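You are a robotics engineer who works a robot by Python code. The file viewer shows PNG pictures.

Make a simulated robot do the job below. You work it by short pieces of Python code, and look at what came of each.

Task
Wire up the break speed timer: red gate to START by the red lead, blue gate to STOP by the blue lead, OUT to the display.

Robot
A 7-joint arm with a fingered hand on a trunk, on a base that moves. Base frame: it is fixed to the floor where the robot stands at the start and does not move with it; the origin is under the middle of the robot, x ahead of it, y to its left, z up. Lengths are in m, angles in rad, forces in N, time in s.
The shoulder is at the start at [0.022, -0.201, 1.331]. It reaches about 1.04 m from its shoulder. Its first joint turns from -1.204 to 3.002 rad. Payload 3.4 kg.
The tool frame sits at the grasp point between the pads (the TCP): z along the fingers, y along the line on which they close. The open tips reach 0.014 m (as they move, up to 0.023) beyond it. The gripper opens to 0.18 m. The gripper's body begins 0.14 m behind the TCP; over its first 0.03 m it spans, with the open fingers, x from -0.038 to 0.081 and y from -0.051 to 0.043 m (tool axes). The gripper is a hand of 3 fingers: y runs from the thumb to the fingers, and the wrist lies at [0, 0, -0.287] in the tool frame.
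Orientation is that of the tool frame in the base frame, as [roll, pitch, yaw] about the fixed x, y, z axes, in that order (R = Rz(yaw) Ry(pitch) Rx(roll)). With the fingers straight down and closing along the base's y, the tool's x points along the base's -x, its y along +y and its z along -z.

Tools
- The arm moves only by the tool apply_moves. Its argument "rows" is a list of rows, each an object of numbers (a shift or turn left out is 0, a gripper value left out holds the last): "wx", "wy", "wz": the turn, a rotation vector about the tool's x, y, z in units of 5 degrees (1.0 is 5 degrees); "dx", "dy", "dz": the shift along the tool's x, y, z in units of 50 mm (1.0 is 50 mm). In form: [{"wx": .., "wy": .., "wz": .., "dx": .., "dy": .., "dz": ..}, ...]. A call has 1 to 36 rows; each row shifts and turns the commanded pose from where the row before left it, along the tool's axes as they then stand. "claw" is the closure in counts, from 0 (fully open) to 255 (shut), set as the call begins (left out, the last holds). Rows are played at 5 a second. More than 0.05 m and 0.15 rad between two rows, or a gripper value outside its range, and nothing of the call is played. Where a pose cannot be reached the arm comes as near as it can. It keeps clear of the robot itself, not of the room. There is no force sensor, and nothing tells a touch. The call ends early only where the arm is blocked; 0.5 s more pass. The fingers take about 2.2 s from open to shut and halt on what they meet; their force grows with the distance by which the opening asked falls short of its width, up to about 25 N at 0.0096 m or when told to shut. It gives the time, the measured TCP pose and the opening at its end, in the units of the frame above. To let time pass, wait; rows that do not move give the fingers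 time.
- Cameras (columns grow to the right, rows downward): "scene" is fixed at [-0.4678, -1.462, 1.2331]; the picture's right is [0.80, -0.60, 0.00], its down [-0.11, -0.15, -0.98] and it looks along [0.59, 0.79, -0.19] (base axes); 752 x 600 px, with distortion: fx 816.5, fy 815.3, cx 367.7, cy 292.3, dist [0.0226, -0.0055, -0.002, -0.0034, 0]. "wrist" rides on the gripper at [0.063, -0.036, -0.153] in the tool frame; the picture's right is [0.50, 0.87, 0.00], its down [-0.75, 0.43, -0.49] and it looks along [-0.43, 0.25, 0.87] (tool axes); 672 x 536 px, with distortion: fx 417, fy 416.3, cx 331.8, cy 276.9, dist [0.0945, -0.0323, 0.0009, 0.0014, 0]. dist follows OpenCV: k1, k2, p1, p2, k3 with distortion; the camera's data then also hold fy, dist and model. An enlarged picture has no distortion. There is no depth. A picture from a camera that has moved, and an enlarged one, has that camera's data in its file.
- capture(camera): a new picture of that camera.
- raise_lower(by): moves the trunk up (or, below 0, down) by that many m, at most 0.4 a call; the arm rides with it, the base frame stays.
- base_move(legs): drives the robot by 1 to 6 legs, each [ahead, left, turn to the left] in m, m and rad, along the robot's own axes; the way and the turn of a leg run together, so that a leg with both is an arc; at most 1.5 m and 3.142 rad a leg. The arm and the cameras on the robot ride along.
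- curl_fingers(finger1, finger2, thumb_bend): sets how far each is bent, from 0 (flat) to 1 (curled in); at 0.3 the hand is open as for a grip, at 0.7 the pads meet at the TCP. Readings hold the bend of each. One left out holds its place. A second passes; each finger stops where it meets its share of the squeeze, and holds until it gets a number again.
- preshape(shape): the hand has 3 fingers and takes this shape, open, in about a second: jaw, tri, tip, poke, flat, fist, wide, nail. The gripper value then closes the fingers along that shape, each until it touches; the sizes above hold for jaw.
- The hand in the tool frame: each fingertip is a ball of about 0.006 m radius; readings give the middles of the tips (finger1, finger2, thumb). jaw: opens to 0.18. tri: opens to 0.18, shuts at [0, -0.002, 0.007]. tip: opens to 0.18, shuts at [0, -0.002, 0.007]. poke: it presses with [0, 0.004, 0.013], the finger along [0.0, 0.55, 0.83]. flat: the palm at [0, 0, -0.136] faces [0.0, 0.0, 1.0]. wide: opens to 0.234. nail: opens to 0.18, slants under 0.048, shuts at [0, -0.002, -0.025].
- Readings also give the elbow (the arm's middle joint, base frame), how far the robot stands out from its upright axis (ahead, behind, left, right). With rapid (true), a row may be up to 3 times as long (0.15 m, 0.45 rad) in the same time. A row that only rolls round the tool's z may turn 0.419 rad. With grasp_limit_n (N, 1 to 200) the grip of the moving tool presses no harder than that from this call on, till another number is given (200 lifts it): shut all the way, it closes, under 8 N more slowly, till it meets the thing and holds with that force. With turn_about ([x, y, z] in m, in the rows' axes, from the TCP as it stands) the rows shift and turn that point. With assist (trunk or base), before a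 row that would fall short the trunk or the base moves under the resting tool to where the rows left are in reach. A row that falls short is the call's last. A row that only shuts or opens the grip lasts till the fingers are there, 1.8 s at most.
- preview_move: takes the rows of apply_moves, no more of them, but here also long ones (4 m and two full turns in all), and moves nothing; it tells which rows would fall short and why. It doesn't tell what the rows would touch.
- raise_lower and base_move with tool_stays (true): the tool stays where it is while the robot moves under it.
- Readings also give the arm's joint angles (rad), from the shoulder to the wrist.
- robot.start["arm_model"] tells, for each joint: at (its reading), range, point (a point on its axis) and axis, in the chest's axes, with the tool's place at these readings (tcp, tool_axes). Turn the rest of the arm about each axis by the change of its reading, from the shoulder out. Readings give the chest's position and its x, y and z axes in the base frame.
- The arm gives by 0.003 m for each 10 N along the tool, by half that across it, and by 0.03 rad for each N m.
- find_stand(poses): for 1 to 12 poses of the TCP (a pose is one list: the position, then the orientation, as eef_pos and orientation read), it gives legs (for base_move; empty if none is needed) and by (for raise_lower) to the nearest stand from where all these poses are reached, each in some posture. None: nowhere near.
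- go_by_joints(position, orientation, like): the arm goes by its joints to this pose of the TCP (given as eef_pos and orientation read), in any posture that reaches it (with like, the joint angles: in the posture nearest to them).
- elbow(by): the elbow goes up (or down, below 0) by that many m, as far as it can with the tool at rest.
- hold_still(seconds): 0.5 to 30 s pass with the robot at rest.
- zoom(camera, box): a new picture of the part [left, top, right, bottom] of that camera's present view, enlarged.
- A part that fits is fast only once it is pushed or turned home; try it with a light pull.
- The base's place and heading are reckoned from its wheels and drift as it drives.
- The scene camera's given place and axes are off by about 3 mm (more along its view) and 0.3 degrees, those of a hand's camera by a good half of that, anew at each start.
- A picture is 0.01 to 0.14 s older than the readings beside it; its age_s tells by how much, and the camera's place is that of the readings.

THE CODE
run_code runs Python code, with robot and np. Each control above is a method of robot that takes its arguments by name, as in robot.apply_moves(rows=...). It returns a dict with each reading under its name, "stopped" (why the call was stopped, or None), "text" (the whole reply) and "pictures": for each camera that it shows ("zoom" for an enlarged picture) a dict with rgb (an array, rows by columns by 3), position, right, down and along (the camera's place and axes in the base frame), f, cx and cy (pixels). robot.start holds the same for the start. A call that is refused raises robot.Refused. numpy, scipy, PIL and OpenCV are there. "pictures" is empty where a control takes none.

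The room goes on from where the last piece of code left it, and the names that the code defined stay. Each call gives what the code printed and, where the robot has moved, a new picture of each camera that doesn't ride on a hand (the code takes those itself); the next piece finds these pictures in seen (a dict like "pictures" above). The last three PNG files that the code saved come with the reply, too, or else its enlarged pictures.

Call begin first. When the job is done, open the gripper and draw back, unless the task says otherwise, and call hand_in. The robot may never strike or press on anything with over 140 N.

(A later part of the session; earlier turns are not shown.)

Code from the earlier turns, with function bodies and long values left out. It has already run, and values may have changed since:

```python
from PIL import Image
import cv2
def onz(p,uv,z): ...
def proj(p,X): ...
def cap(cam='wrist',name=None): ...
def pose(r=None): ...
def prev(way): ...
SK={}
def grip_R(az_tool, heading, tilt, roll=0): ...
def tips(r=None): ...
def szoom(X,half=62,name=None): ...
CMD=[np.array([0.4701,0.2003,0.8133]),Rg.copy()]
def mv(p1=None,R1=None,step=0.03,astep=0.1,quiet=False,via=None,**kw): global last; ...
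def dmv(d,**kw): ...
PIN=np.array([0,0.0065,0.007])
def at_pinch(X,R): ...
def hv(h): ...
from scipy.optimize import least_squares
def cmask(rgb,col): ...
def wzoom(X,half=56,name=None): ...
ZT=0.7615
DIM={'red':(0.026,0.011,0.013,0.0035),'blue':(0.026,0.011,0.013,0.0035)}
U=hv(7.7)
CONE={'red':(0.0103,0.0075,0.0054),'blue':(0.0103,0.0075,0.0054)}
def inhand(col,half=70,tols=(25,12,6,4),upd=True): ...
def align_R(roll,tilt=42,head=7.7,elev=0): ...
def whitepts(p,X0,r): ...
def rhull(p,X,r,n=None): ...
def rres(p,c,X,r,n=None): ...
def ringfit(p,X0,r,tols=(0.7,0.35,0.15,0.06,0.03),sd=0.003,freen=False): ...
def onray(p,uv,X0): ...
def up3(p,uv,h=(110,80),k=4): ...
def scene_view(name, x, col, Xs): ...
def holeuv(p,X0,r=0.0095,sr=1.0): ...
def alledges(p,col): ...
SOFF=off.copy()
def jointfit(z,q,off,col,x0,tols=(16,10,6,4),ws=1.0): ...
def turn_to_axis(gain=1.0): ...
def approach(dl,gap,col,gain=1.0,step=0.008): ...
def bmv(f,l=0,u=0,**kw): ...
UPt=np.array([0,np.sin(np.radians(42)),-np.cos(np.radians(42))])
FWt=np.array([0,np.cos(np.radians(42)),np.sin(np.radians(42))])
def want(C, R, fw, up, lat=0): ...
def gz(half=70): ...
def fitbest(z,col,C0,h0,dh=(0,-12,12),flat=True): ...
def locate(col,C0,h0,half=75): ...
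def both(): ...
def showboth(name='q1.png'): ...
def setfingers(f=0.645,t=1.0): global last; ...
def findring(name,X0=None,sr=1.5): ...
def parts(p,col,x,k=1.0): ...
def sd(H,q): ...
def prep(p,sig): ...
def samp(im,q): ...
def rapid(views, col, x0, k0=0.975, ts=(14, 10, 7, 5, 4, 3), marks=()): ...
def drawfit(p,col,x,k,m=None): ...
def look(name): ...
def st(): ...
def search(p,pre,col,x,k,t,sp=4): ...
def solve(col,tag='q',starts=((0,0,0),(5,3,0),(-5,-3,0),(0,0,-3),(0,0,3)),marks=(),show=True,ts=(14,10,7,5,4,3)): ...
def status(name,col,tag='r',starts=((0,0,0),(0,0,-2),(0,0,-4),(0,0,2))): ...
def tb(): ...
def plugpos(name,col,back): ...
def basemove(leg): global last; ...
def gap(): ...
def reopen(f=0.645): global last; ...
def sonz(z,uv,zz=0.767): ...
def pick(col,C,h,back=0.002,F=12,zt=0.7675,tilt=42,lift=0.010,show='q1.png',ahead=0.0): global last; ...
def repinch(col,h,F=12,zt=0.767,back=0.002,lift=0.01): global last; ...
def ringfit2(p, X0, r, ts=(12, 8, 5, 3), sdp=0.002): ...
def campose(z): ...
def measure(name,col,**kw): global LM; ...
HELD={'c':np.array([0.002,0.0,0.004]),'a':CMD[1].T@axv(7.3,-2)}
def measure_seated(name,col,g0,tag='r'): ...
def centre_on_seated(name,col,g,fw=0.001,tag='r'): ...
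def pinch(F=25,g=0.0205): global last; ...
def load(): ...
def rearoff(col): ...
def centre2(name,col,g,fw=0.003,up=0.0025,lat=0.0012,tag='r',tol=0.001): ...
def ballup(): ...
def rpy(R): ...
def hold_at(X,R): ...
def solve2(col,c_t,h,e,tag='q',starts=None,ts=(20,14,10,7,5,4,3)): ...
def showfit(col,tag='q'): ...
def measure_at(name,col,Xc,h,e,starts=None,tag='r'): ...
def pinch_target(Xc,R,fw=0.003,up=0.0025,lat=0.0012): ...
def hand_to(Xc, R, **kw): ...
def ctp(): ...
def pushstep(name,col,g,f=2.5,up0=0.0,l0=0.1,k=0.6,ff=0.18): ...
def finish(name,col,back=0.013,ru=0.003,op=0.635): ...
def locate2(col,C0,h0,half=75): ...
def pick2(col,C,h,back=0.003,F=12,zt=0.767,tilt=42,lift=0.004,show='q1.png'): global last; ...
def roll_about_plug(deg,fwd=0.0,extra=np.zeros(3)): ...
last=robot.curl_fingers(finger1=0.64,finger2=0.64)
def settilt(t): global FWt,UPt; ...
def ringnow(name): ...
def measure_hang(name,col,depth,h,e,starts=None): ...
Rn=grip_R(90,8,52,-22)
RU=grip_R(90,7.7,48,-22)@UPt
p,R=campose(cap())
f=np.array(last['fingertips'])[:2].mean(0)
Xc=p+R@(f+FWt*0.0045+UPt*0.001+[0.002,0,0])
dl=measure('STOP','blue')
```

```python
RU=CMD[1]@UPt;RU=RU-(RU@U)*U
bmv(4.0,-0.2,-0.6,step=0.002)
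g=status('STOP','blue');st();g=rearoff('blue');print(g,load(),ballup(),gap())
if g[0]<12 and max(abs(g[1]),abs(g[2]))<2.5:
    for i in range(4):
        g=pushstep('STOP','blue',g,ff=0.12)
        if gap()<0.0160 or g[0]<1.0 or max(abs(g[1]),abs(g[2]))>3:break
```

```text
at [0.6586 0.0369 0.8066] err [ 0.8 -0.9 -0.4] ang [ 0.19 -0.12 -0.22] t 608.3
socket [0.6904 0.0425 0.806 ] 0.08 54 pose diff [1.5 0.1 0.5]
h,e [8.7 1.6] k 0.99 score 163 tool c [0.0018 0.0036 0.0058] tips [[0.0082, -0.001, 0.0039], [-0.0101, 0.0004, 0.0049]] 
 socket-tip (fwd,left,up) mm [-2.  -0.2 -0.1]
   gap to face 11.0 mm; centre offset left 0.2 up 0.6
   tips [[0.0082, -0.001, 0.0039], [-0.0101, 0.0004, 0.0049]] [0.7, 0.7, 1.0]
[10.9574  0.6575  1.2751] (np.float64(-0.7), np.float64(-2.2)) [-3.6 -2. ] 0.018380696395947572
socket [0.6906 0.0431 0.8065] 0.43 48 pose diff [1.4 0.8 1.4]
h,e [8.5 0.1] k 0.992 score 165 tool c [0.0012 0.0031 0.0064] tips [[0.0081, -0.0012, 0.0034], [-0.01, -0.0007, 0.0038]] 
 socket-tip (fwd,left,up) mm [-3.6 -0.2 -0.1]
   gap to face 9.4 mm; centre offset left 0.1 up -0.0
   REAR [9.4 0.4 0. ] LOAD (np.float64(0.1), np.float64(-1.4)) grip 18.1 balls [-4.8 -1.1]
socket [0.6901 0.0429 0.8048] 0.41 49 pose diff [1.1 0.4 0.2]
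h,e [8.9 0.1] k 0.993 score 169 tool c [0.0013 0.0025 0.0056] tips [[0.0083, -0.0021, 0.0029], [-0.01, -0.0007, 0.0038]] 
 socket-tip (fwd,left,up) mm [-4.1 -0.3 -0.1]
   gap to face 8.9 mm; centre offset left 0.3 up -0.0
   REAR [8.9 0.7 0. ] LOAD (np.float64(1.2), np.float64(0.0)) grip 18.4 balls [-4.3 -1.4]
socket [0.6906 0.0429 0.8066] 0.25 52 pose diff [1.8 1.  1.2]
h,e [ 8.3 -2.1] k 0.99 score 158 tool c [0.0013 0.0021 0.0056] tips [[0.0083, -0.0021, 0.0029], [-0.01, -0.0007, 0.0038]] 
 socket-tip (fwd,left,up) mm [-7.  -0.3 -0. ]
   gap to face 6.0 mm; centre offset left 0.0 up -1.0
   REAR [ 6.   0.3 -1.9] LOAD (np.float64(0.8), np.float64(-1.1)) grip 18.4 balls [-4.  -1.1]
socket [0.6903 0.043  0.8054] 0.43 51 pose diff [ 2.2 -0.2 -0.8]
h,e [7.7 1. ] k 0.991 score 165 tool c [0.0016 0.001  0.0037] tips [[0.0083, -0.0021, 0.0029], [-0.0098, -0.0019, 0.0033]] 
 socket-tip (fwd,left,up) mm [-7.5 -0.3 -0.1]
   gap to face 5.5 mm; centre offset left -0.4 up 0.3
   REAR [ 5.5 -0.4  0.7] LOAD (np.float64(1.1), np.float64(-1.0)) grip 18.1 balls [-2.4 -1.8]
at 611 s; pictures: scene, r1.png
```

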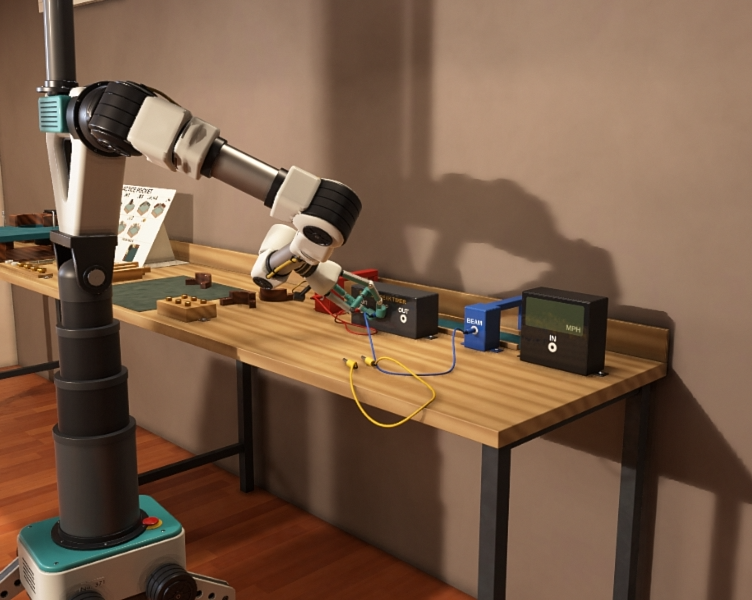

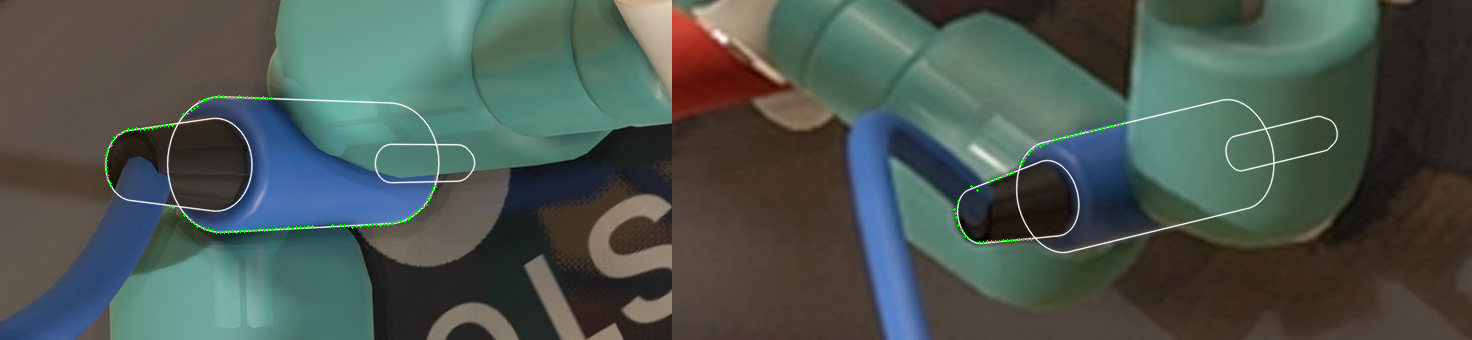

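```python
for i in range(8):
    g=pushstep('STOP','blue',g,f=2.2,ff=0.22)
    if gap()<0.0155 or g[0]<0.6 or max(abs(g[1]),abs(g[2]))>3 or load()[0]>8:break
print(tips()[2])
```

```text
socket [0.6905 0.0432 0.806 ] 0.42 49 pose diff [ 2.   1.9 -0.1]
h,e [8.3 1.3] k 0.992 score 176 tool c [0.0012 0.0004 0.0042] tips [[0.0083, -0.0032, 0.0016], [-0.0106, -0.003, 0.0036]] 
 socket-tip (fwd,left,up) mm [-8.3 -0.2 -0.1]
   gap to face 4.7 mm; centre offset left 0.0 up 0.5
   REAR [4.7 0.3 1. ] LOAD (np.float64(2.3), np.float64(0.1)) grip 19.0 balls [-3.5 -1.5]
socket [0.6904 0.0427 0.8057] 0.4 46 pose diff [ 1.3 -0.7  0.6]
h,e [8.2 1. ] k 0.989 score 174 tool c [ 0.0011 -0.0006  0.0037] tips [[0.0074, -0.0039, 0.0016], [-0.0098, -0.0043, 0.0027]] 
 socket-tip (fwd,left,up) mm [-8.8 -0.3 -0.1]
   gap to face 4.2 mm; centre offset left -0.0 up 0.3
   REAR [4.2 0.2 0.8] LOAD (np.float64(2.2), np.float64(1.1)) grip 17.2 balls [-3.5 -1.6]
socket [0.6907 0.0426 0.8071] 0.35 42 pose diff [1.3 0.6 0.8]
h,e [ 8.3 -0.5] k 0.995 score 180 tool c [ 0.0012 -0.0013  0.0035] tips [[0.008, -0.0054, 0.0016], [-0.0098, -0.0043, 0.0027]] 
 socket-tip (fwd,left,up) mm [-9.1 -0.2 -0. ]
   gap to face 3.9 mm; centre offset left 0.0 up -0.3
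   REAR [ 3.9  0.3 -0.4] LOAD (np.float64(3.4), np.float64(2.0)) grip 17.9 balls [-3.4 -1.7]
socket [0.691  0.0431 0.8072] 0.38 38 pose diff [0.3 0.7 1.5]
h,e [ 7.6 -1. ] k 0.997 score 185 tool c [ 0.0008 -0.0023  0.0036] tips [[0.0077, -0.0051, 0.0006], [-0.0096, -0.0055, 0.0024]] 
 socket-tip (fwd,left,up) mm [-9.6 -0.2  0. ]
   gap to face 3.4 mm; centre offset left -0.3 up -0.4
   REAR [ 3.4 -0.3 -0.8] LOAD (np.float64(3.1), np.float64(2.8)) grip 17.4 balls [-3.5 -0.8]
ring not seen 0.3186807892009824 23
socket [0.6905 0.0428 0.806 ] 0.32 23 pose diff [2.  0.9 1.4]
h,e [ 7.5 -1.2] k 1.009 score 148 tool c [ 0.0004 -0.0018  0.0049] tips [[0.0077, -0.0051, 0.0006], [-0.0096, -0.0055, 0.0024]] 
 socket-tip (fwd,left,up) mm [-15.2   1.1  -0.2]
   gap to face -2.2 mm; centre offset left 1.0 up -0.8
   REAR [-2.2  0.9 -1.2] LOAD (np.float64(3.4), np.float64(1.2)) grip 17.4 balls [-4.9 -0.3]
[0.6798 0.066  0.8709]
at 615 s; pictures: scene, r1.png
```

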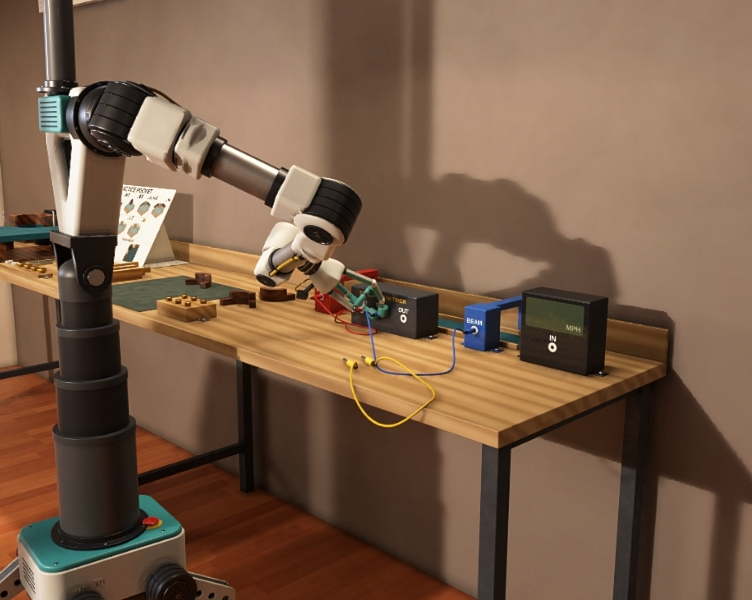

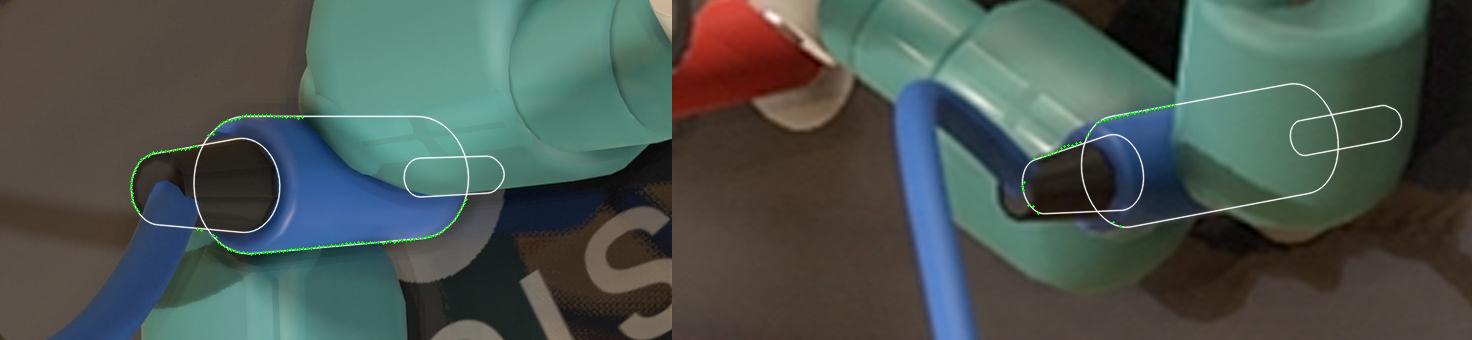

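```python
finish('STOP','blue',back=0.012,ru=0.0035)
dmv(-U*0.004+RU*0.025,step=0.008)
dmv(-U*0.03+np.array([0,0,0.07]),step=0.015)
s=szoom(np.array([0.58,-0.12,0.78]),110,'q2.png')
```

```text
at [0.6673 0.0396 0.8065] err [ 0.7 -0.2 -1. ] ang [ 0.18 -0.06 -0.19] t 616.9
   tips [[0.008, 0.0007, 0.0045], [-0.01, 0.001, 0.0044]] [0.7, 0.69, 1.0]
ring not seen 0.42790773010017347 27
socket [0.6905 0.0428 0.806 ] 0.43 27 pose diff [ 1.6 -0.3  2. ]
h,e [5.4 0.6] k 0.967 score 86 tool c [-0.0001  0.0039  0.0074] tips [[0.008, 0.0007, 0.0045], [-0.01, 0.001, 0.0044]] 
 socket-tip (fwd,left,up) mm [-12.3   2.6  -1. ]
   gap to face 0.7 mm; centre offset left 1.6 up -0.7
PULL (np.float64(-0.6), np.float64(-2.2)) [ 0.6373  0.6864 -0.4624]
[0.63, 0.63, 1.0] [[0.0188, 0.0109, 0.0068], [-0.0194, 0.0113, 0.0074], [0.0001, 0.0544, -0.038]]
socket [0.6891 0.0435 0.807 ] 0.42 127 pose diff [0.9 1.1 1.7]
h,e [ 7.4 -0.9] k 0.987 score 206 tool c [0.0013 0.005  0.0065] tips [[0.0188, 0.0109, 0.0068], [-0.0194, 0.0113, 0.0074]] 
 socket-tip (fwd,left,up) mm [-13.4   0.    0. ]
   gap to face -0.4 mm; centre offset left -0.1 up -0.4
FREE (np.float64(-0.9), np.float64(-2.0)) [-0.3806 -0.2171 -0.7369]
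at [0.6618 0.0479 0.8301] err [ 0.4 -0.7 -0.6] ang [ 0.35 -0.04 -0.24] t 623.2
at [0.6325 0.0417 0.8991] err [ 0.8 -2.8 -1.6] ang [ 0.34  0.06 -0.29] t 625.1
at 625 s; pictures: scene, r1.png, q2.png
```

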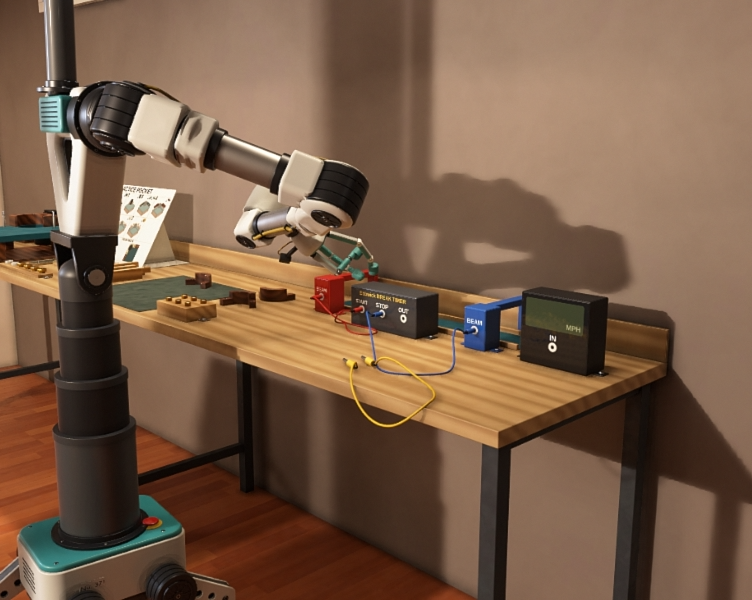

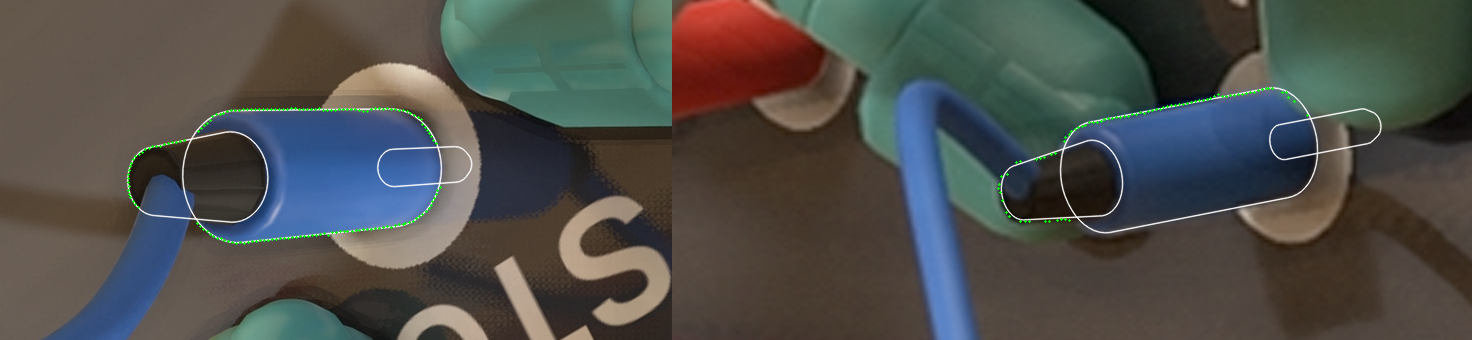

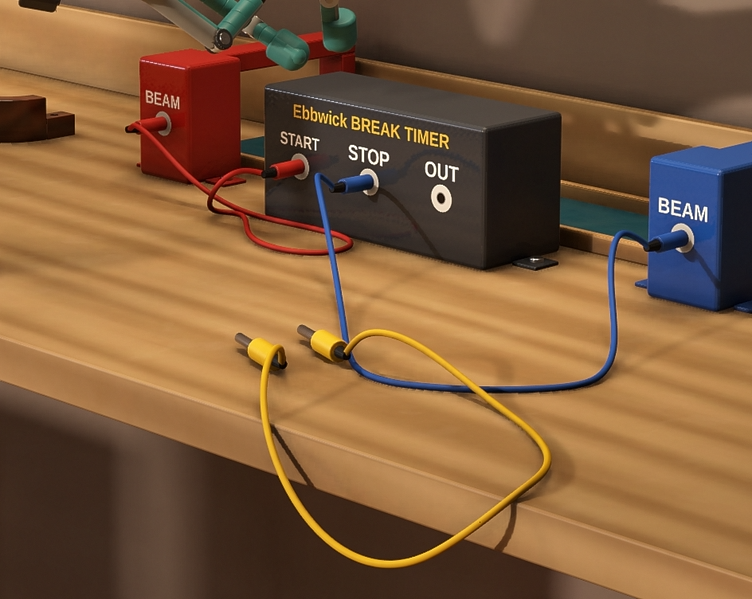

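```python
settilt(42)
Cy=np.array([0.498,-0.166,0.769]);Rp=grip_R(90,80,42)
way=[(at_pinch([0.58,-0.04,0.91],grip_R(90,40,42,-8)),grip_R(90,40,42,-8)),(at_pinch(Cy+[0,0,0.12],Rp),Rp)]
prev(way+[(at_pinch(Cy,Rp),Rp)])
mv(way[-1][0],way[-1][1],via=way[:-1],step=0.02,astep=0.09)
mv(at_pinch(Cy+[0,0,0.06],Rp),Rp,step=0.015);print(last['joint angles'],last['elbow'])
p=cap();Image.fromarray(p['rgb']).save('q1.png')
z=wzoom(Cy,80,'q2.png')
s=szoom(Cy+[0,-0.03,0],62,'q3.png')
```

```text
every row is in reach
fingertips at the last pose, as now bent (base frame): [[0.481, -0.158, 0.775], [0.518, -0.165, 0.774], [0.5, -0.16, 0.837]]
at [ 0.4976 -0.1759  0.8901] err [ 1.3 -0.5  0.2] ang [ 0.53  0.2  -0.12] t 628.7
at [ 0.497  -0.1753  0.8297] err [ 0.7  0.1 -0.2] ang [ 0.34  0.11 -0.18] t 630.1
[1.381, 1.45, -1.768, 1.801, 2.244, -0.906, -1.431] [0.1451, -0.4039, 1.2342]
at 630 s; pictures: scene, q1.png, q2.png, q3.png
```

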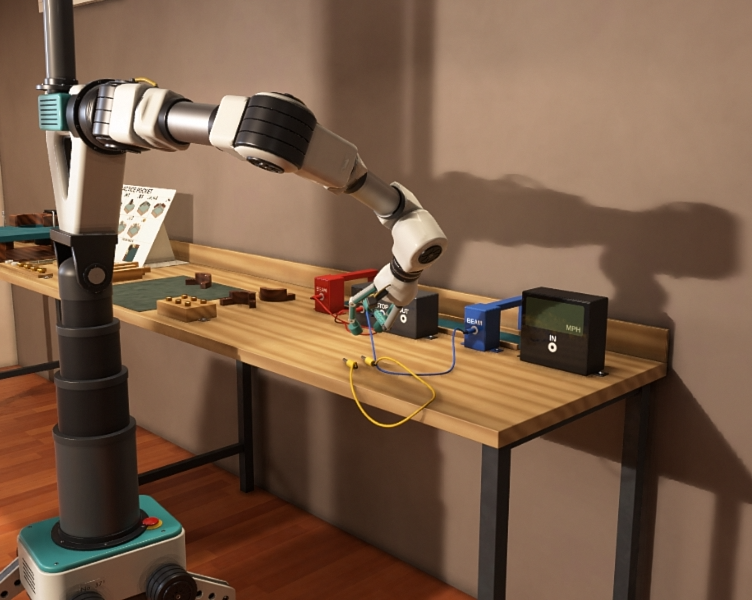

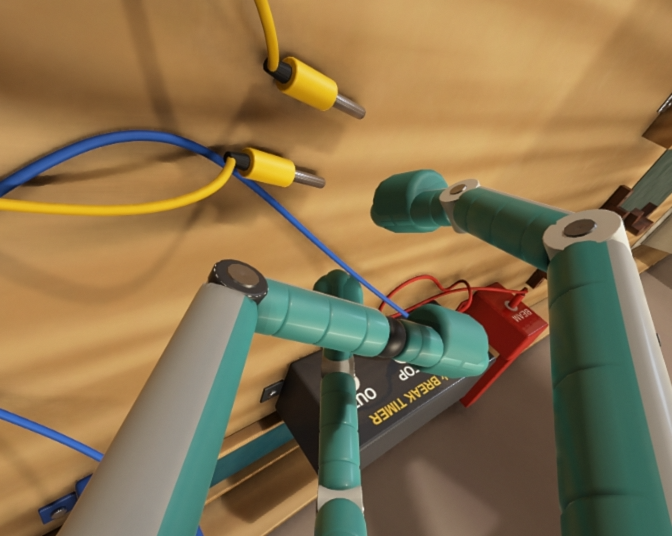

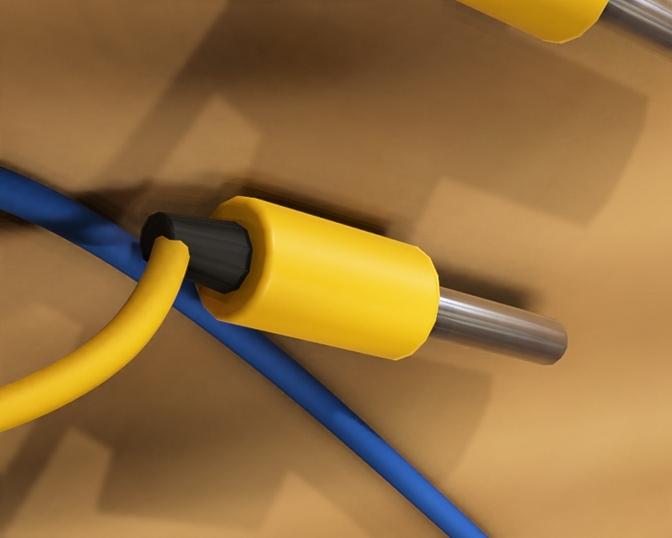

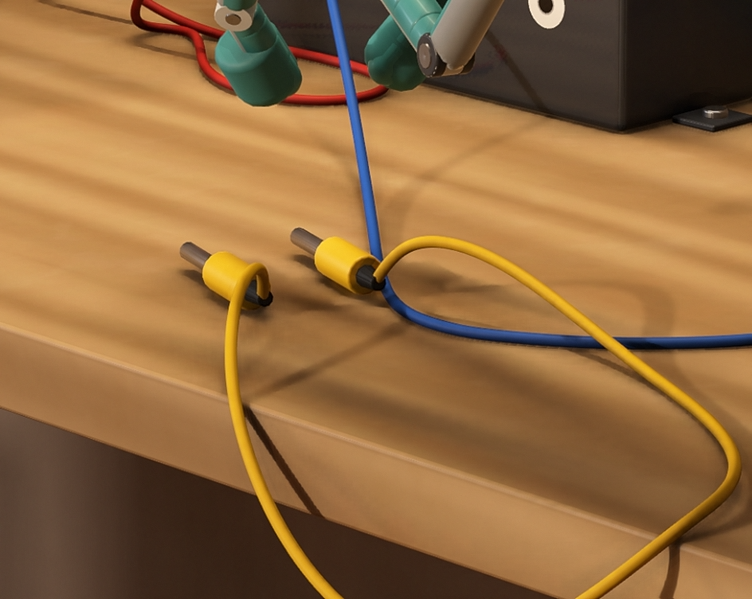

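```python
# triangulate blue cable between wrist picture p and scene zoom s
def curve(pic,col):
    m=cmask(pic['rgb'],col);return m
ms=cmask(s['rgb'],'blue');dt=cv2.distanceTransform(ms.astype(np.uint8),cv2.DIST_L2,5)
for uv in [(0,187),(60,152),(130,136),(180,142),(220,160),(260,190),(300,225),(330,252)]:
    best=None
    for zc in np.arange(0.760,0.80,0.0005):
        X=onz(p,uv,zc);u,v=proj(s,X+SOFF)
        if 0<=u<752 and 0<=v<600:
            sc=dt[int(v),int(u)]
            if best is None or sc>best[0]: best=(sc,X)
    print(uv,best,onz(p,uv,0.7635))
print(onz(z,(322,278),0.769),onz(p,(305,84),0.769))
```

```text
(0, 187) (np.float32(3.0), array([ 0.5183, -0.2672,  0.76  ])) [ 0.5161 -0.2678  0.7635]
(60, 152) (np.float32(4.0), array([ 0.5034, -0.25  ,  0.76  ])) [ 0.5014 -0.251   0.7635]
(130, 136) (np.float32(2.0), array([ 0.4946, -0.2275,  0.76  ])) [ 0.4929 -0.2289  0.7635]
(180, 142) (np.float32(0.0), array([ 0.4951, -0.2077,  0.76  ])) [ 0.4933 -0.2095  0.7635]
(220, 160) (np.float32(0.0), array([ 0.5022, -0.1874,  0.76  ])) [ 0.5003 -0.1897  0.7635]
(260, 190) (np.float32(0.0), array([ 0.5182, -0.1598,  0.76  ])) [ 0.516  -0.1626  0.7635]
(300, 225) (np.float32(3.0), array([ 0.544 , -0.1208,  0.76  ])) [ 0.5411 -0.1245  0.7635]
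(330, 252) (np.float32(5.1969), array([ 0.5709, -0.0807,  0.7605])) [ 0.568  -0.0846  0.7635]
[ 0.4997 -0.1672  0.769 ] [ 0.4585 -0.1614  0.769 ]
at 630 s; pictures: none, as the robot has not moved
```

```python
DIM['yellow']=(0.028,0.015,0.024,0.0063);CONE['yellow']=(0.0103,0.0085,0.006)
z1=wzoom(np.array([0.4585,-0.1614,0.769]),80)
def fitdims(pics,x0s):
    pres=[prep(q,1.2) for q in pics]
    v=np.r_[np.array(DIM['yellow']),np.array(CONE['yellow']),np.concatenate(x0s)]
    def setv(v):
        DIM['yellow']=tuple(v[:4]);CONE['yellow']=tuple(v[4:7])
        return [np.r_[v[7+3*i],v[8+3*i],ZT+v[1]/2,v[9+3*i],0] for i in range(len(pics))]
    for t in (25,16,10,7,5,4,3):
        xs=setv(v);M=[search(q,pre,'yellow',x,0.988,t) for q,pre,x in zip(pics,pres,xs)]
        def f(v):
            xs=setv(v);r=[]
            for q,m,x in zip(pics,M,xs):
                for H,(pts,w_) in zip(parts(q,'yellow',x,0.988),m):
                    if len(pts): r.append(sd(H,pts)*w_)
            r.append((v[:7]-np.array([0.028,0.015,0.024,0.0063,0.0103,0.0085,0.006]))*300)
            return np.concatenate(r)
        v=least_squares(f,v,x_scale=[.001]*7+[.001,.001,1]*len(pics),loss='cauchy',f_scale=max(1,t/4),max_nfev=15).x
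    xs=setv(v);return v,xs,M
v,xs,M=fitdims([z,z1],[[0.4997,-0.1672,80],[0.4585,-0.1614,80]])
print(np.round(v[:7]*1000,2),xs)
Image.fromarray(np.hstack([drawfit(q,'yellow',x,0.988,m) for q,x,m in zip([z,z1],xs,M)])).save('q1.png')
```

```text
[26.84 14.46 22.96  3.85  9.12  8.59  7.19] [array([ 0.5   , -0.1673,  0.7687, 81.766 ,  0.    ]), array([ 0.4588, -0.16  ,  0.7687, 81.5117,  0.    ])]
at 630 s; pictures: q1.png
```

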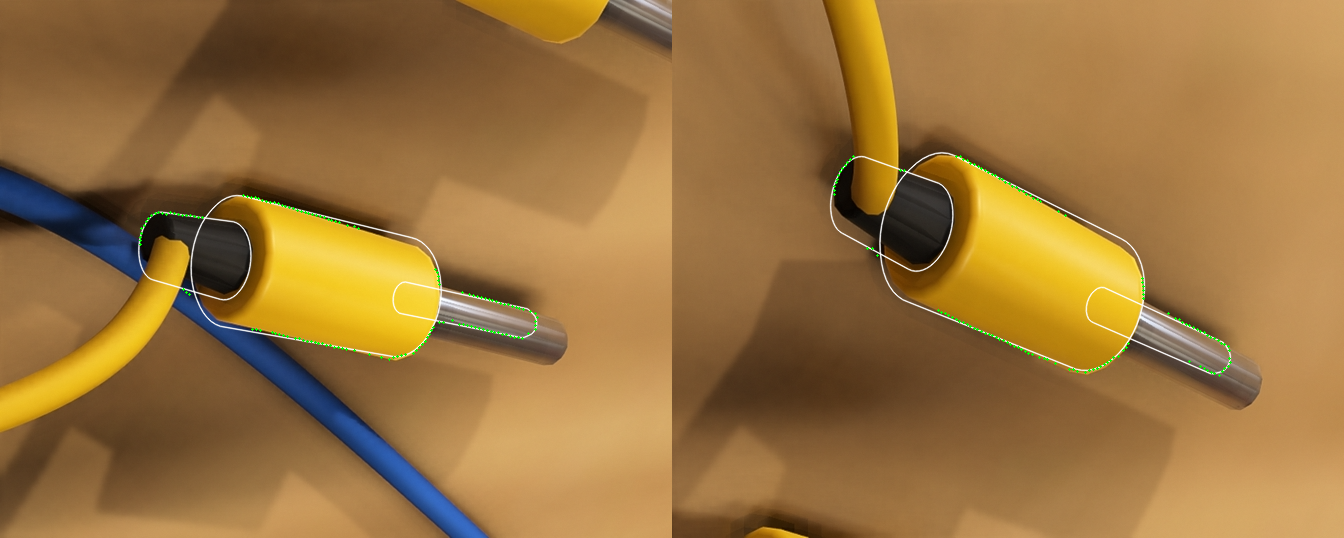

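```python
def fitdims(pics,x0s,pri,ts=(10,7,5,4,3),wp=1500):
    pres=[prep(q,1.2) for q in pics];pri=np.array(pri)
    v=np.r_[pri,np.concatenate(x0s)]
    def setv(v):
        DIM['yellow']=tuple(v[:4]);CONE['yellow']=tuple(v[4:7])
        return [np.r_[v[7+4*i],v[8+4*i],ZT+v[1]/2,v[9+4*i],v[10+4*i]] for i in range(len(pics))]
    for t in ts:
        xs=setv(v);M=[search(q,pre,'yellow',x,0.988,t) for q,pre,x in zip(pics,pres,xs)]
        def f(v):
            xs=setv(v);r=[]
            for q,m,x in zip(pics,M,xs):
                for H,(pts,w_) in zip(parts(q,'yellow',x,0.988),m):
                    if len(pts): r.append(sd(H,pts)*w_)
                r.append([x[4]*2])
            r.append((v[:7]-pri)*wp)
            return np.concatenate(r)
        v=least_squares(f,v,x_scale=[.001]*7+[.001,.001,1,1]*len(pics),loss='cauchy',f_scale=max(1,t/4),max_nfev=15).x
    xs=setv(v);return v,xs,M
v,xs,M=fitdims([z,z1],[[0.5003,-0.167,79.5,0],[0.459,-0.1597,79.5,0]],[0.026,0.0145,0.030,0.00635,0.0103,0.0075,0.0054])
print(np.round(v[:7]*1000,2),xs)
Image.fromarray(np.hstack([drawfit(q,'yellow',x,0.988,m) for q,x,m in zip([z,z1],xs,M)])).save('q1.png')
```

```text
[26.49 14.18 29.83  6.31 10.48  8.24  5.43] [array([ 0.5003, -0.1669,  0.7686, 79.2967, -0.2643]), array([ 0.459 , -0.1594,  0.7686, 79.5032, -0.2876])]
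at 630 s; pictures: q1.png
```

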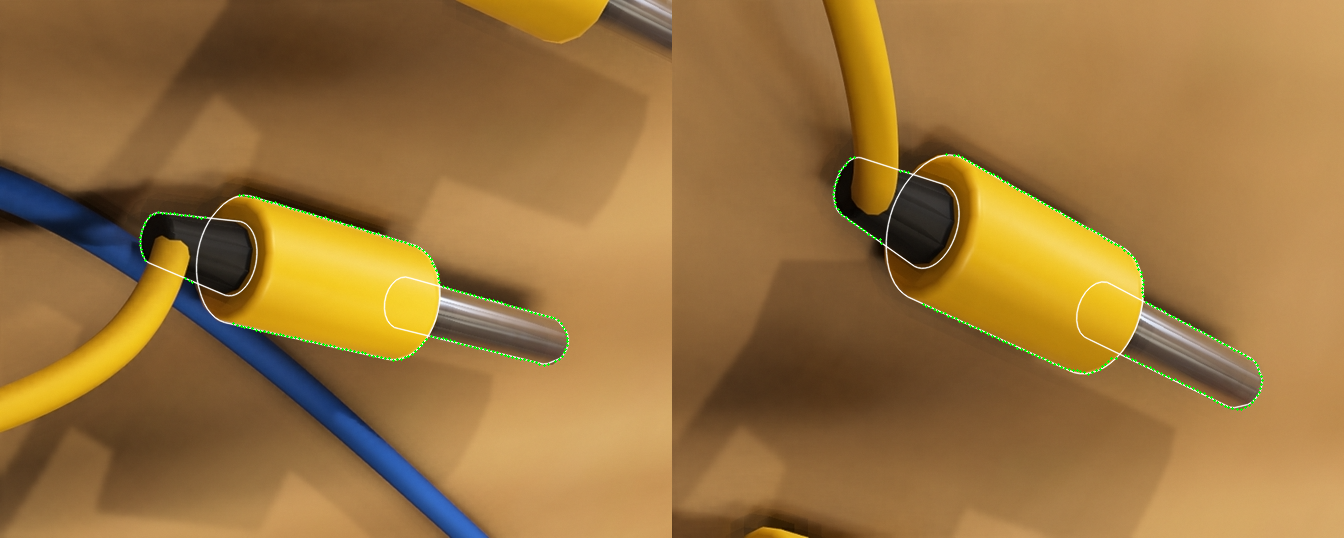

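```python
DIM['yellow']=(0.0262,0.0141,0.030,0.00632);CONE['yellow']=(0.0103,0.0078,0.0054)
def locate3(col,C0,h0,half=85,ts=(22,14,10,7,5,4,3),starts=((0,0,0),(2,0,0),(-2,0,0),(0,2.5,0),(0,-2.5,0),(0,0,5),(0,0,-5))):
    z=wzoom(np.array(C0)+hv(h0)*0.008,half);pre=prep(z,1.2);zc=ZT+DIM[col][1]/2;best=None
    for dl_,da,dh in starts:
        c=np.array(C0)+hv(h0+90)*dl_/1000+hv(h0)*da/1000;v=np.array([c[0],c[1],h0+dh,0.988])
        X=lambda v:np.r_[v[0],v[1],zc,v[2],0]
        for t in ts:
            m=search(z,pre,col,X(v),v[3],t)
            def f(v):
                r=[np.ones(3)*(v[3]-0.988)*200]
                for H,(pts,w_) in zip(parts(z,col,X(v),v[3]),m):
                    if len(pts): r.append(sd(H,pts)*w_)
                return np.concatenate(r)
            v=least_squares(f,v,x_scale=[.001,.001,1,.01],loss='cauchy',f_scale=max(1,t/4),max_nfev=12).x
        sc=sum((w_*(abs(sd(H,q))<1.5)).sum() for H,(q,w_) in zip(parts(z,col,X(v),v[3]),m) if len(q))
        if best is None or sc>best[0]: best=(sc,X(v),v[3],m)
    sc,x,k,m=best;p,R=campose(z);ct=R.T@(x[:3]-p)-PIN
    print('plug',x[:4],'k %.3f score %d | lat %.1f fw %.1f up %.1f'%(k,sc,ct[0]*1e3,ct@FWt*1e3,ct@UPt*1e3))
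    return x,ct,drawfit(z,col,x,k,m)
Cy=xs[0][:3].copy();hy=79.4;Rp=grip_R(90,hy,42);a_=hv(hy);l_=hv(hy+90)
def tcp_at(C,al,lf,zt): 
    T=at_pinch(C+a_*al+l_*lf,CMD[1]);T[2]=zt;return T
mv(at_pinch(Cy+a_*0.030+l_*0.003+[0,0,0.025],Rp),Rp,step=0.012)
x,ct,im1=locate3('yellow',Cy,hy);Cy=x[:3].copy()
mv(tcp_at(Cy,0.030,0.003,0.772),step=0.006)
e=pose()[0]-CMD[0]
mv(tcp_at(Cy,0.030,0.003,0.7658)-e*0.6,step=0.003);print(tips()[:2])
Image.fromarray(np.hstack([im1,gz(110)['rgb']])).save('q1.png')
```

```text
at [ 0.5023 -0.1462  0.7951] err [ 1.2 -0.   0.7] ang [ 0.16 -0.26  0.02] t 631.4
plug [ 0.4993 -0.1673  0.7685 79.4497] k 0.992 score 231 | lat -0.6 fw -30.1 up -26.5
at [ 0.4998 -0.148   0.7724] err [-0.4 -1.4  0.4] ang [ 0.18 -0.15  0.02] t 632.6
at [ 0.5024 -0.1467  0.7647] err [ 2.  -0.9 -0.9] ang [ 0.16 -0.26  0.02] t 633.6
[[ 0.4859 -0.1298  0.7671]
 [ 0.5239 -0.1371  0.7669]]
at 634 s; pictures: scene, q1.png
```

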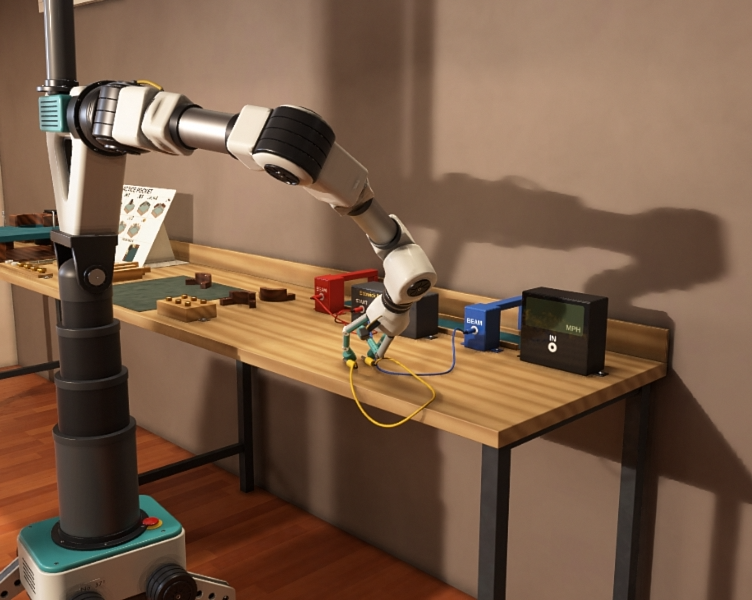

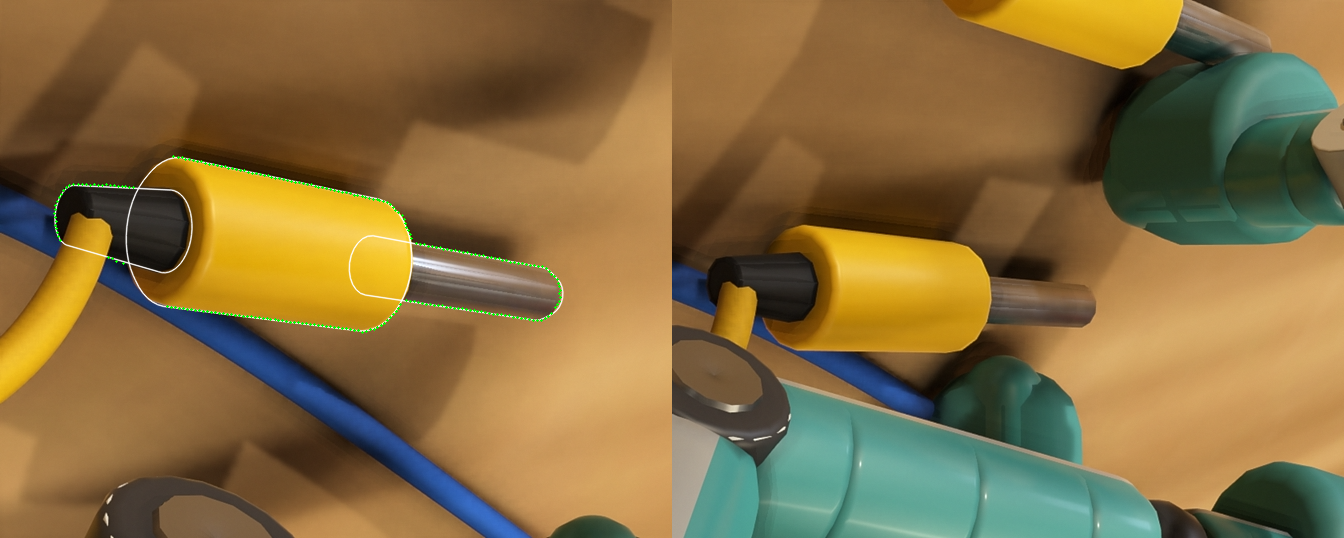

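```python
dmv(-a_*0.018-l_*0.002+[0,0,0.0007],step=0.004)
ims=[gz(110)['rgb']]
dmv(-a_*0.016,step=0.004);print(tips()[:2])
x,ct,im1=locate3('yellow',Cy,hy)
Image.fromarray(np.hstack([ims[0],im1])).save('q1.png')
s=szoom(Cy+[0,-0.01,0],45,'q2.png')
```

```text
at [ 0.5004 -0.1633  0.7649] err [ 1.4  0.5 -1.4] ang [ 0.16 -0.26  0.02] t 635.0
at [ 0.4976 -0.1809  0.7659] err [ 1.5 -1.3 -0.4] ang [ 0.16 -0.26  0.08] t 636.3
[[ 0.4811 -0.164   0.7683]
 [ 0.5193 -0.1711  0.7683]]
plug [ 0.4995 -0.1678  0.7685 79.2888] k 0.992 score 143 | lat 0.4 fw 3.7 up 2.7
at 636 s; pictures: scene, q1.png, q2.png
```

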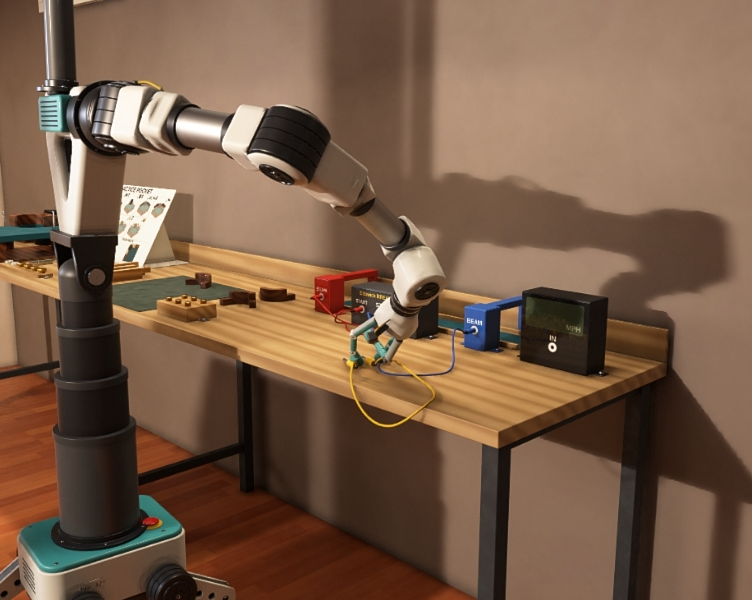

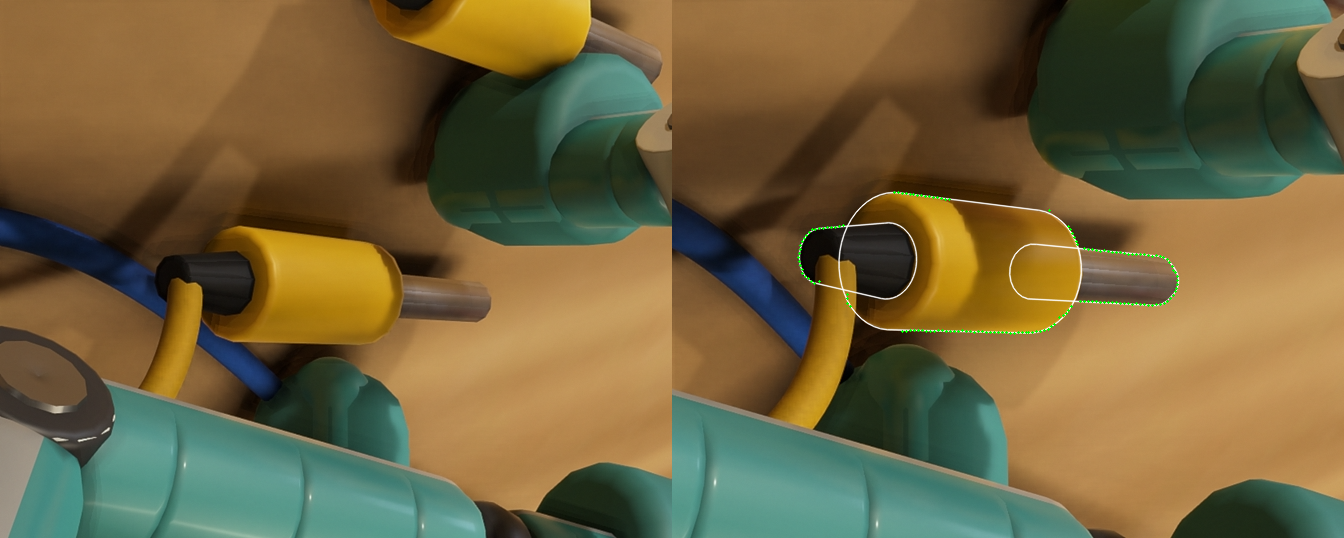

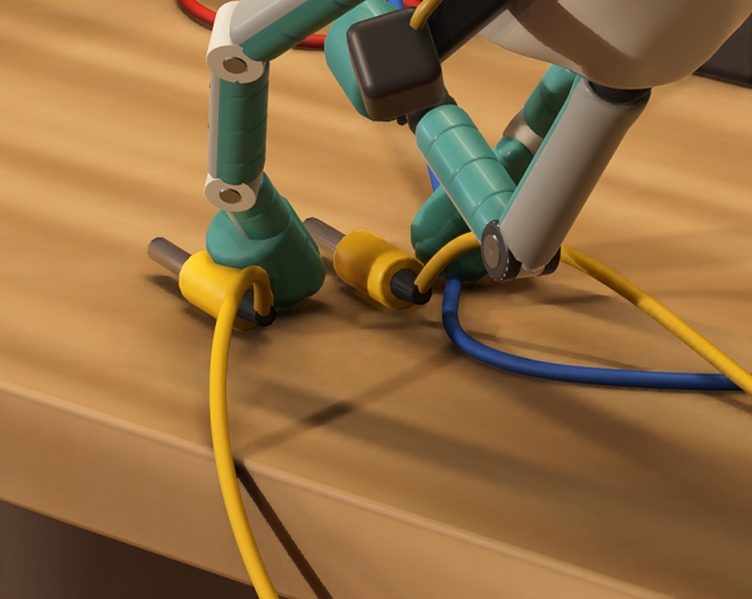

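```python
dmv(a_*0.002+[0,0,0.0006],step=0.002);print(tips()[:2,2])
last=robot.apply_moves(rows=[{}],grasp_limit_n=14)
for i in range(3):
    last=robot.curl_fingers(finger1=0.75,finger2=0.75);st();print(gap())
    if gap()<0.0238:break
ims=[];ss_=[];both()
dmv([0,0,0.008],step=0.003);st();print(gap());both();showboth()
```

```text
at [ 0.4964 -0.1774  0.7663] err [-0.1  0.2 -0.6] ang [ 0.01 -0.12  0.02] t 636.9
[0.7687 0.7686]
   tips [[0.0116, 0.0054, 0.0052], [-0.0109, 0.0051, 0.0047]] [0.68, 0.68, 1.0]
0.022507554287394267
at [ 0.4969 -0.1784  0.7751] err [ 0.4 -0.8  0.2] ang [ 0.02 -0.06 -0.03] t 639.5
   tips [[0.0106, 0.002, 0.0051], [-0.011, 0.0026, 0.0053]] [0.68, 0.69, 1.0]
0.02160925727552893
at 639 s; pictures: scene, q1.png
```

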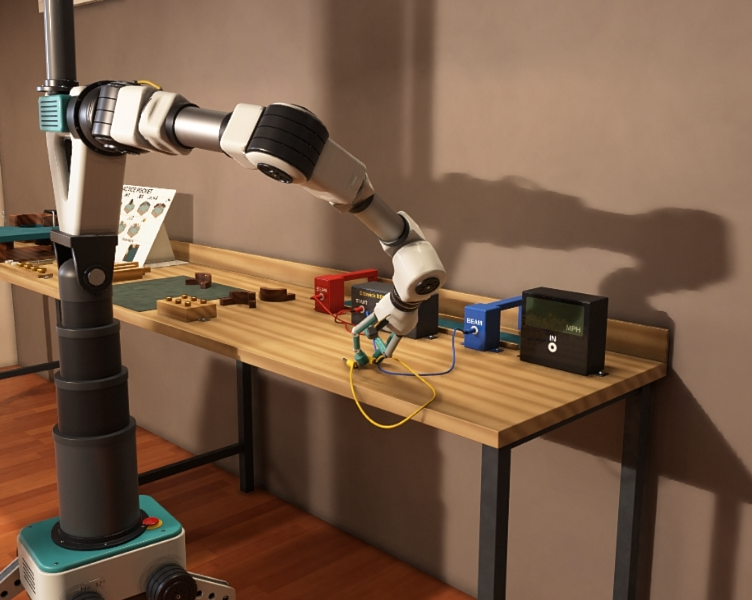

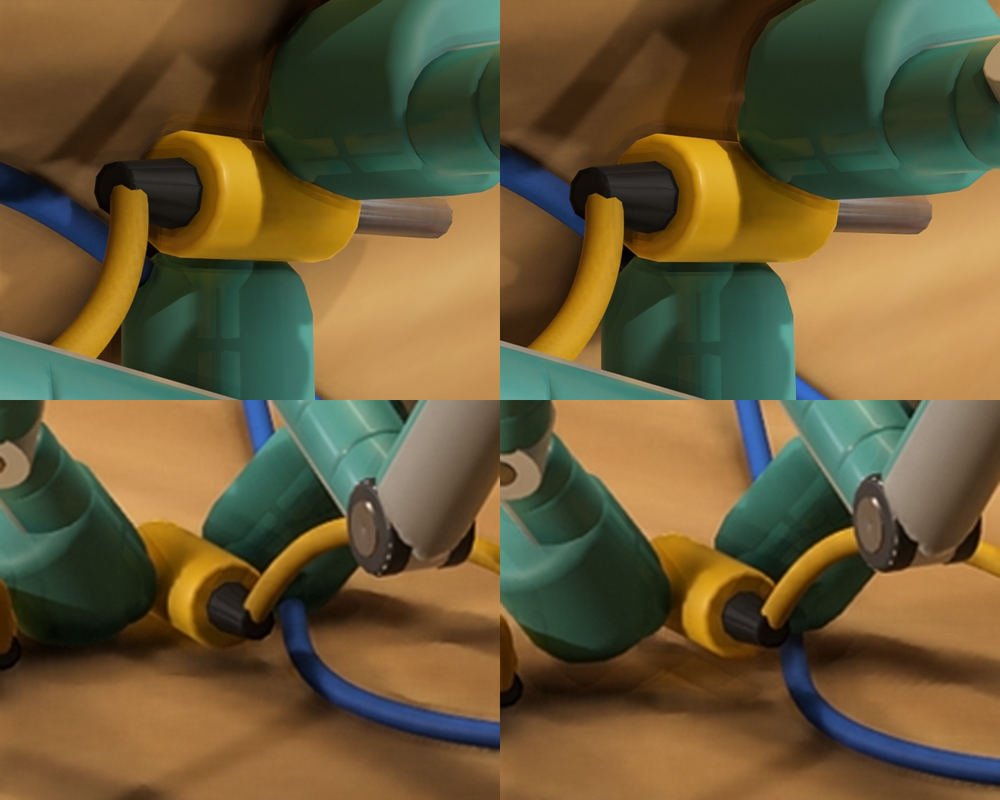

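```python
HELD['c']=np.array([0.0008,0.004,0.006]);HELD['a']=FWt+np.array([0.001,0,0])
SK['IN']=SK['IN']+np.array([-0.002,-0.004,0.001])
way=[]
for h,ro,X in [(79.4,0,[0.503,-0.17,0.815]),(62,0,[0.57,-0.195,0.84]),(38,-10,[0.63,-0.29,0.845]),(7.7,-30,SK['IN']-U*0.105+[0,0,0.015])]:
    R=grip_R(90,h,42,ro);way.append((hold_at(X,R),R))
prev(way+[(hold_at(SK['IN']-U*0.01,grip_R(90,7.7,56,-30)),grip_R(90,7.7,56,-30))])
pics=[]
for w in way[:2]:
    mv(w[0],w[1],step=0.008,astep=0.07);print(gap(),last['joint angles'],last['elbow'])
    pics.append(szoom(np.array([0.53,-0.25,0.77]),110)['rgb'])
    if gap()<0.019:break
Image.fromarray(np.hstack(pics)).save('q1.png')
```

```text
every row is in reach
fingertips at the last pose, as now bent (base frame): [[0.767, -0.399, 0.798], [0.77, -0.417, 0.81], [0.758, -0.376, 0.862]]
at [ 0.502  -0.1767  0.8169] err [-0.5  0.3  0.1] ang [ 0.02 -0.06  0.08] t 641.1
0.02160925727552893 [1.386, 1.426, -1.798, 1.77, 2.257, -0.883, -1.456] [0.1549, -0.4012, 1.2242]
at [ 0.5695 -0.2022  0.8406] err [ 2.1 -0.7 -1.2] ang [0.49 0.13 0.06] t 643.7
0.02160925727552893 [1.452, 1.428, -1.817, 1.761, 2.194, -0.733, -1.161] [0.1568, -0.4033, 1.2345]
at 644 s; pictures: scene, q1.png
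```

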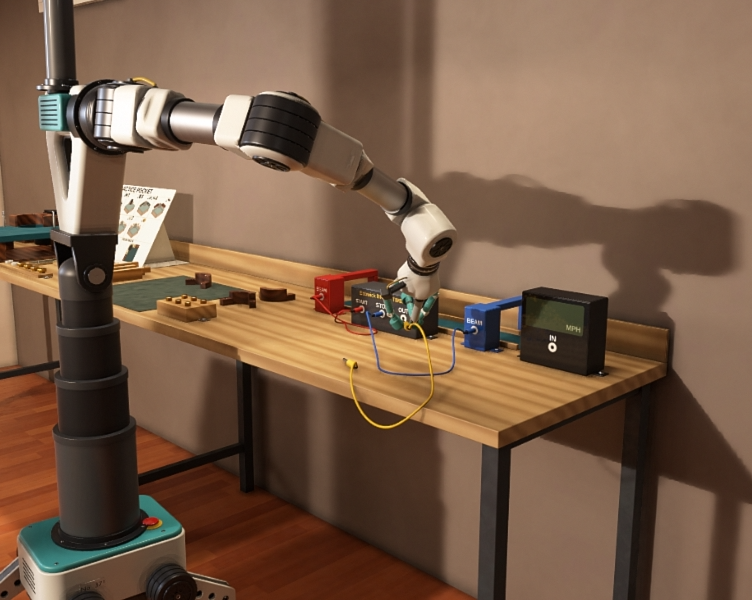

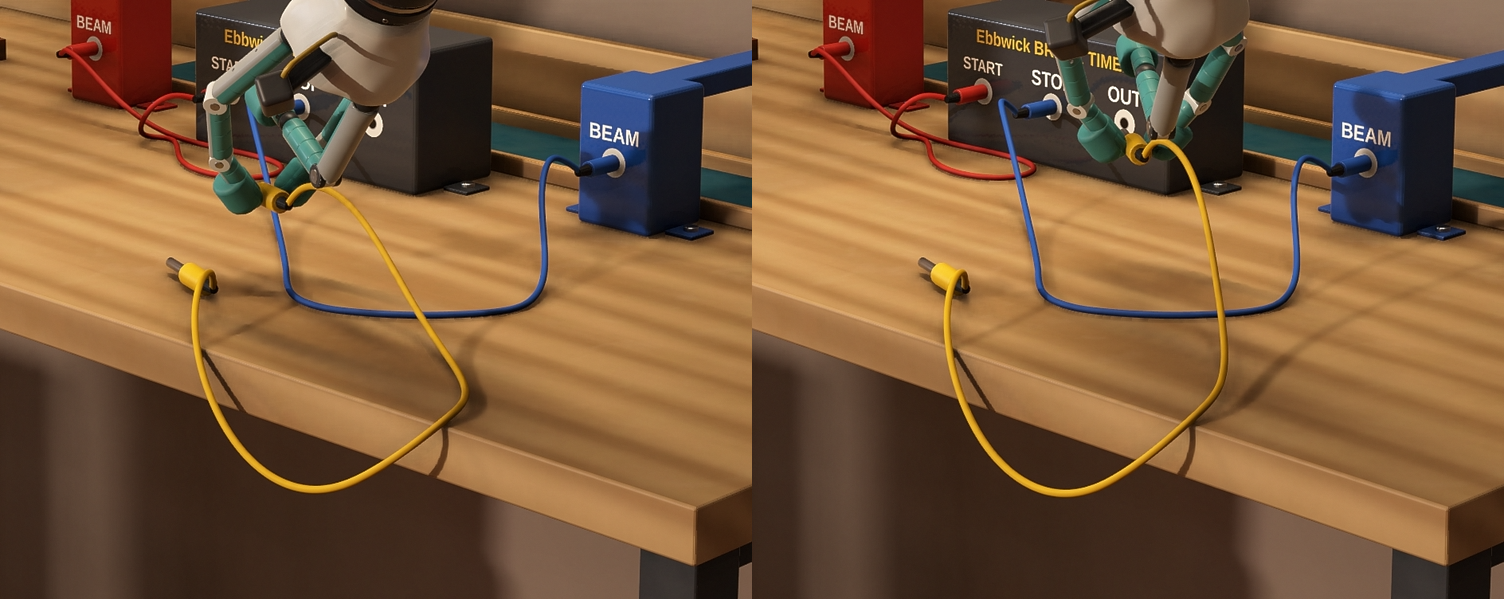

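```python
pics=[]
for w in way[2:]:
    mv(w[0],w[1],step=0.008,astep=0.07);print(gap(),last['joint angles'],last['elbow'])
    pics.append(szoom(np.array([0.56,-0.29,0.77]),130)['rgb'])
    if gap()<0.019:break
Image.fromarray(np.hstack(pics)).save('q1.png')
Image.fromarray(gz(110)['rgb']).save('q2.png')
```

```text
at [ 0.6252 -0.298   0.846 ] err [ 0.4 -3.3 -0.9] ang [ 0.17 -0.26 -0.06] t 647.8
0.02160925727552893 [1.41, 1.508, -1.874, 1.85, 1.562, -0.353, -0.463] [0.1243, -0.409, 1.2379]
at [ 0.6678 -0.4217  0.8227] err [-1.6 -2.2  0.1] ang [0.19 0.1  0.06] t 652.5
0.021301877851494688 [1.154, 1.389, -1.859, 1.653, 0.028, -0.545, 1.133] [0.1568, -0.3957, 1.2022]
at 653 s; pictures: scene, q1.png, q2.png
```

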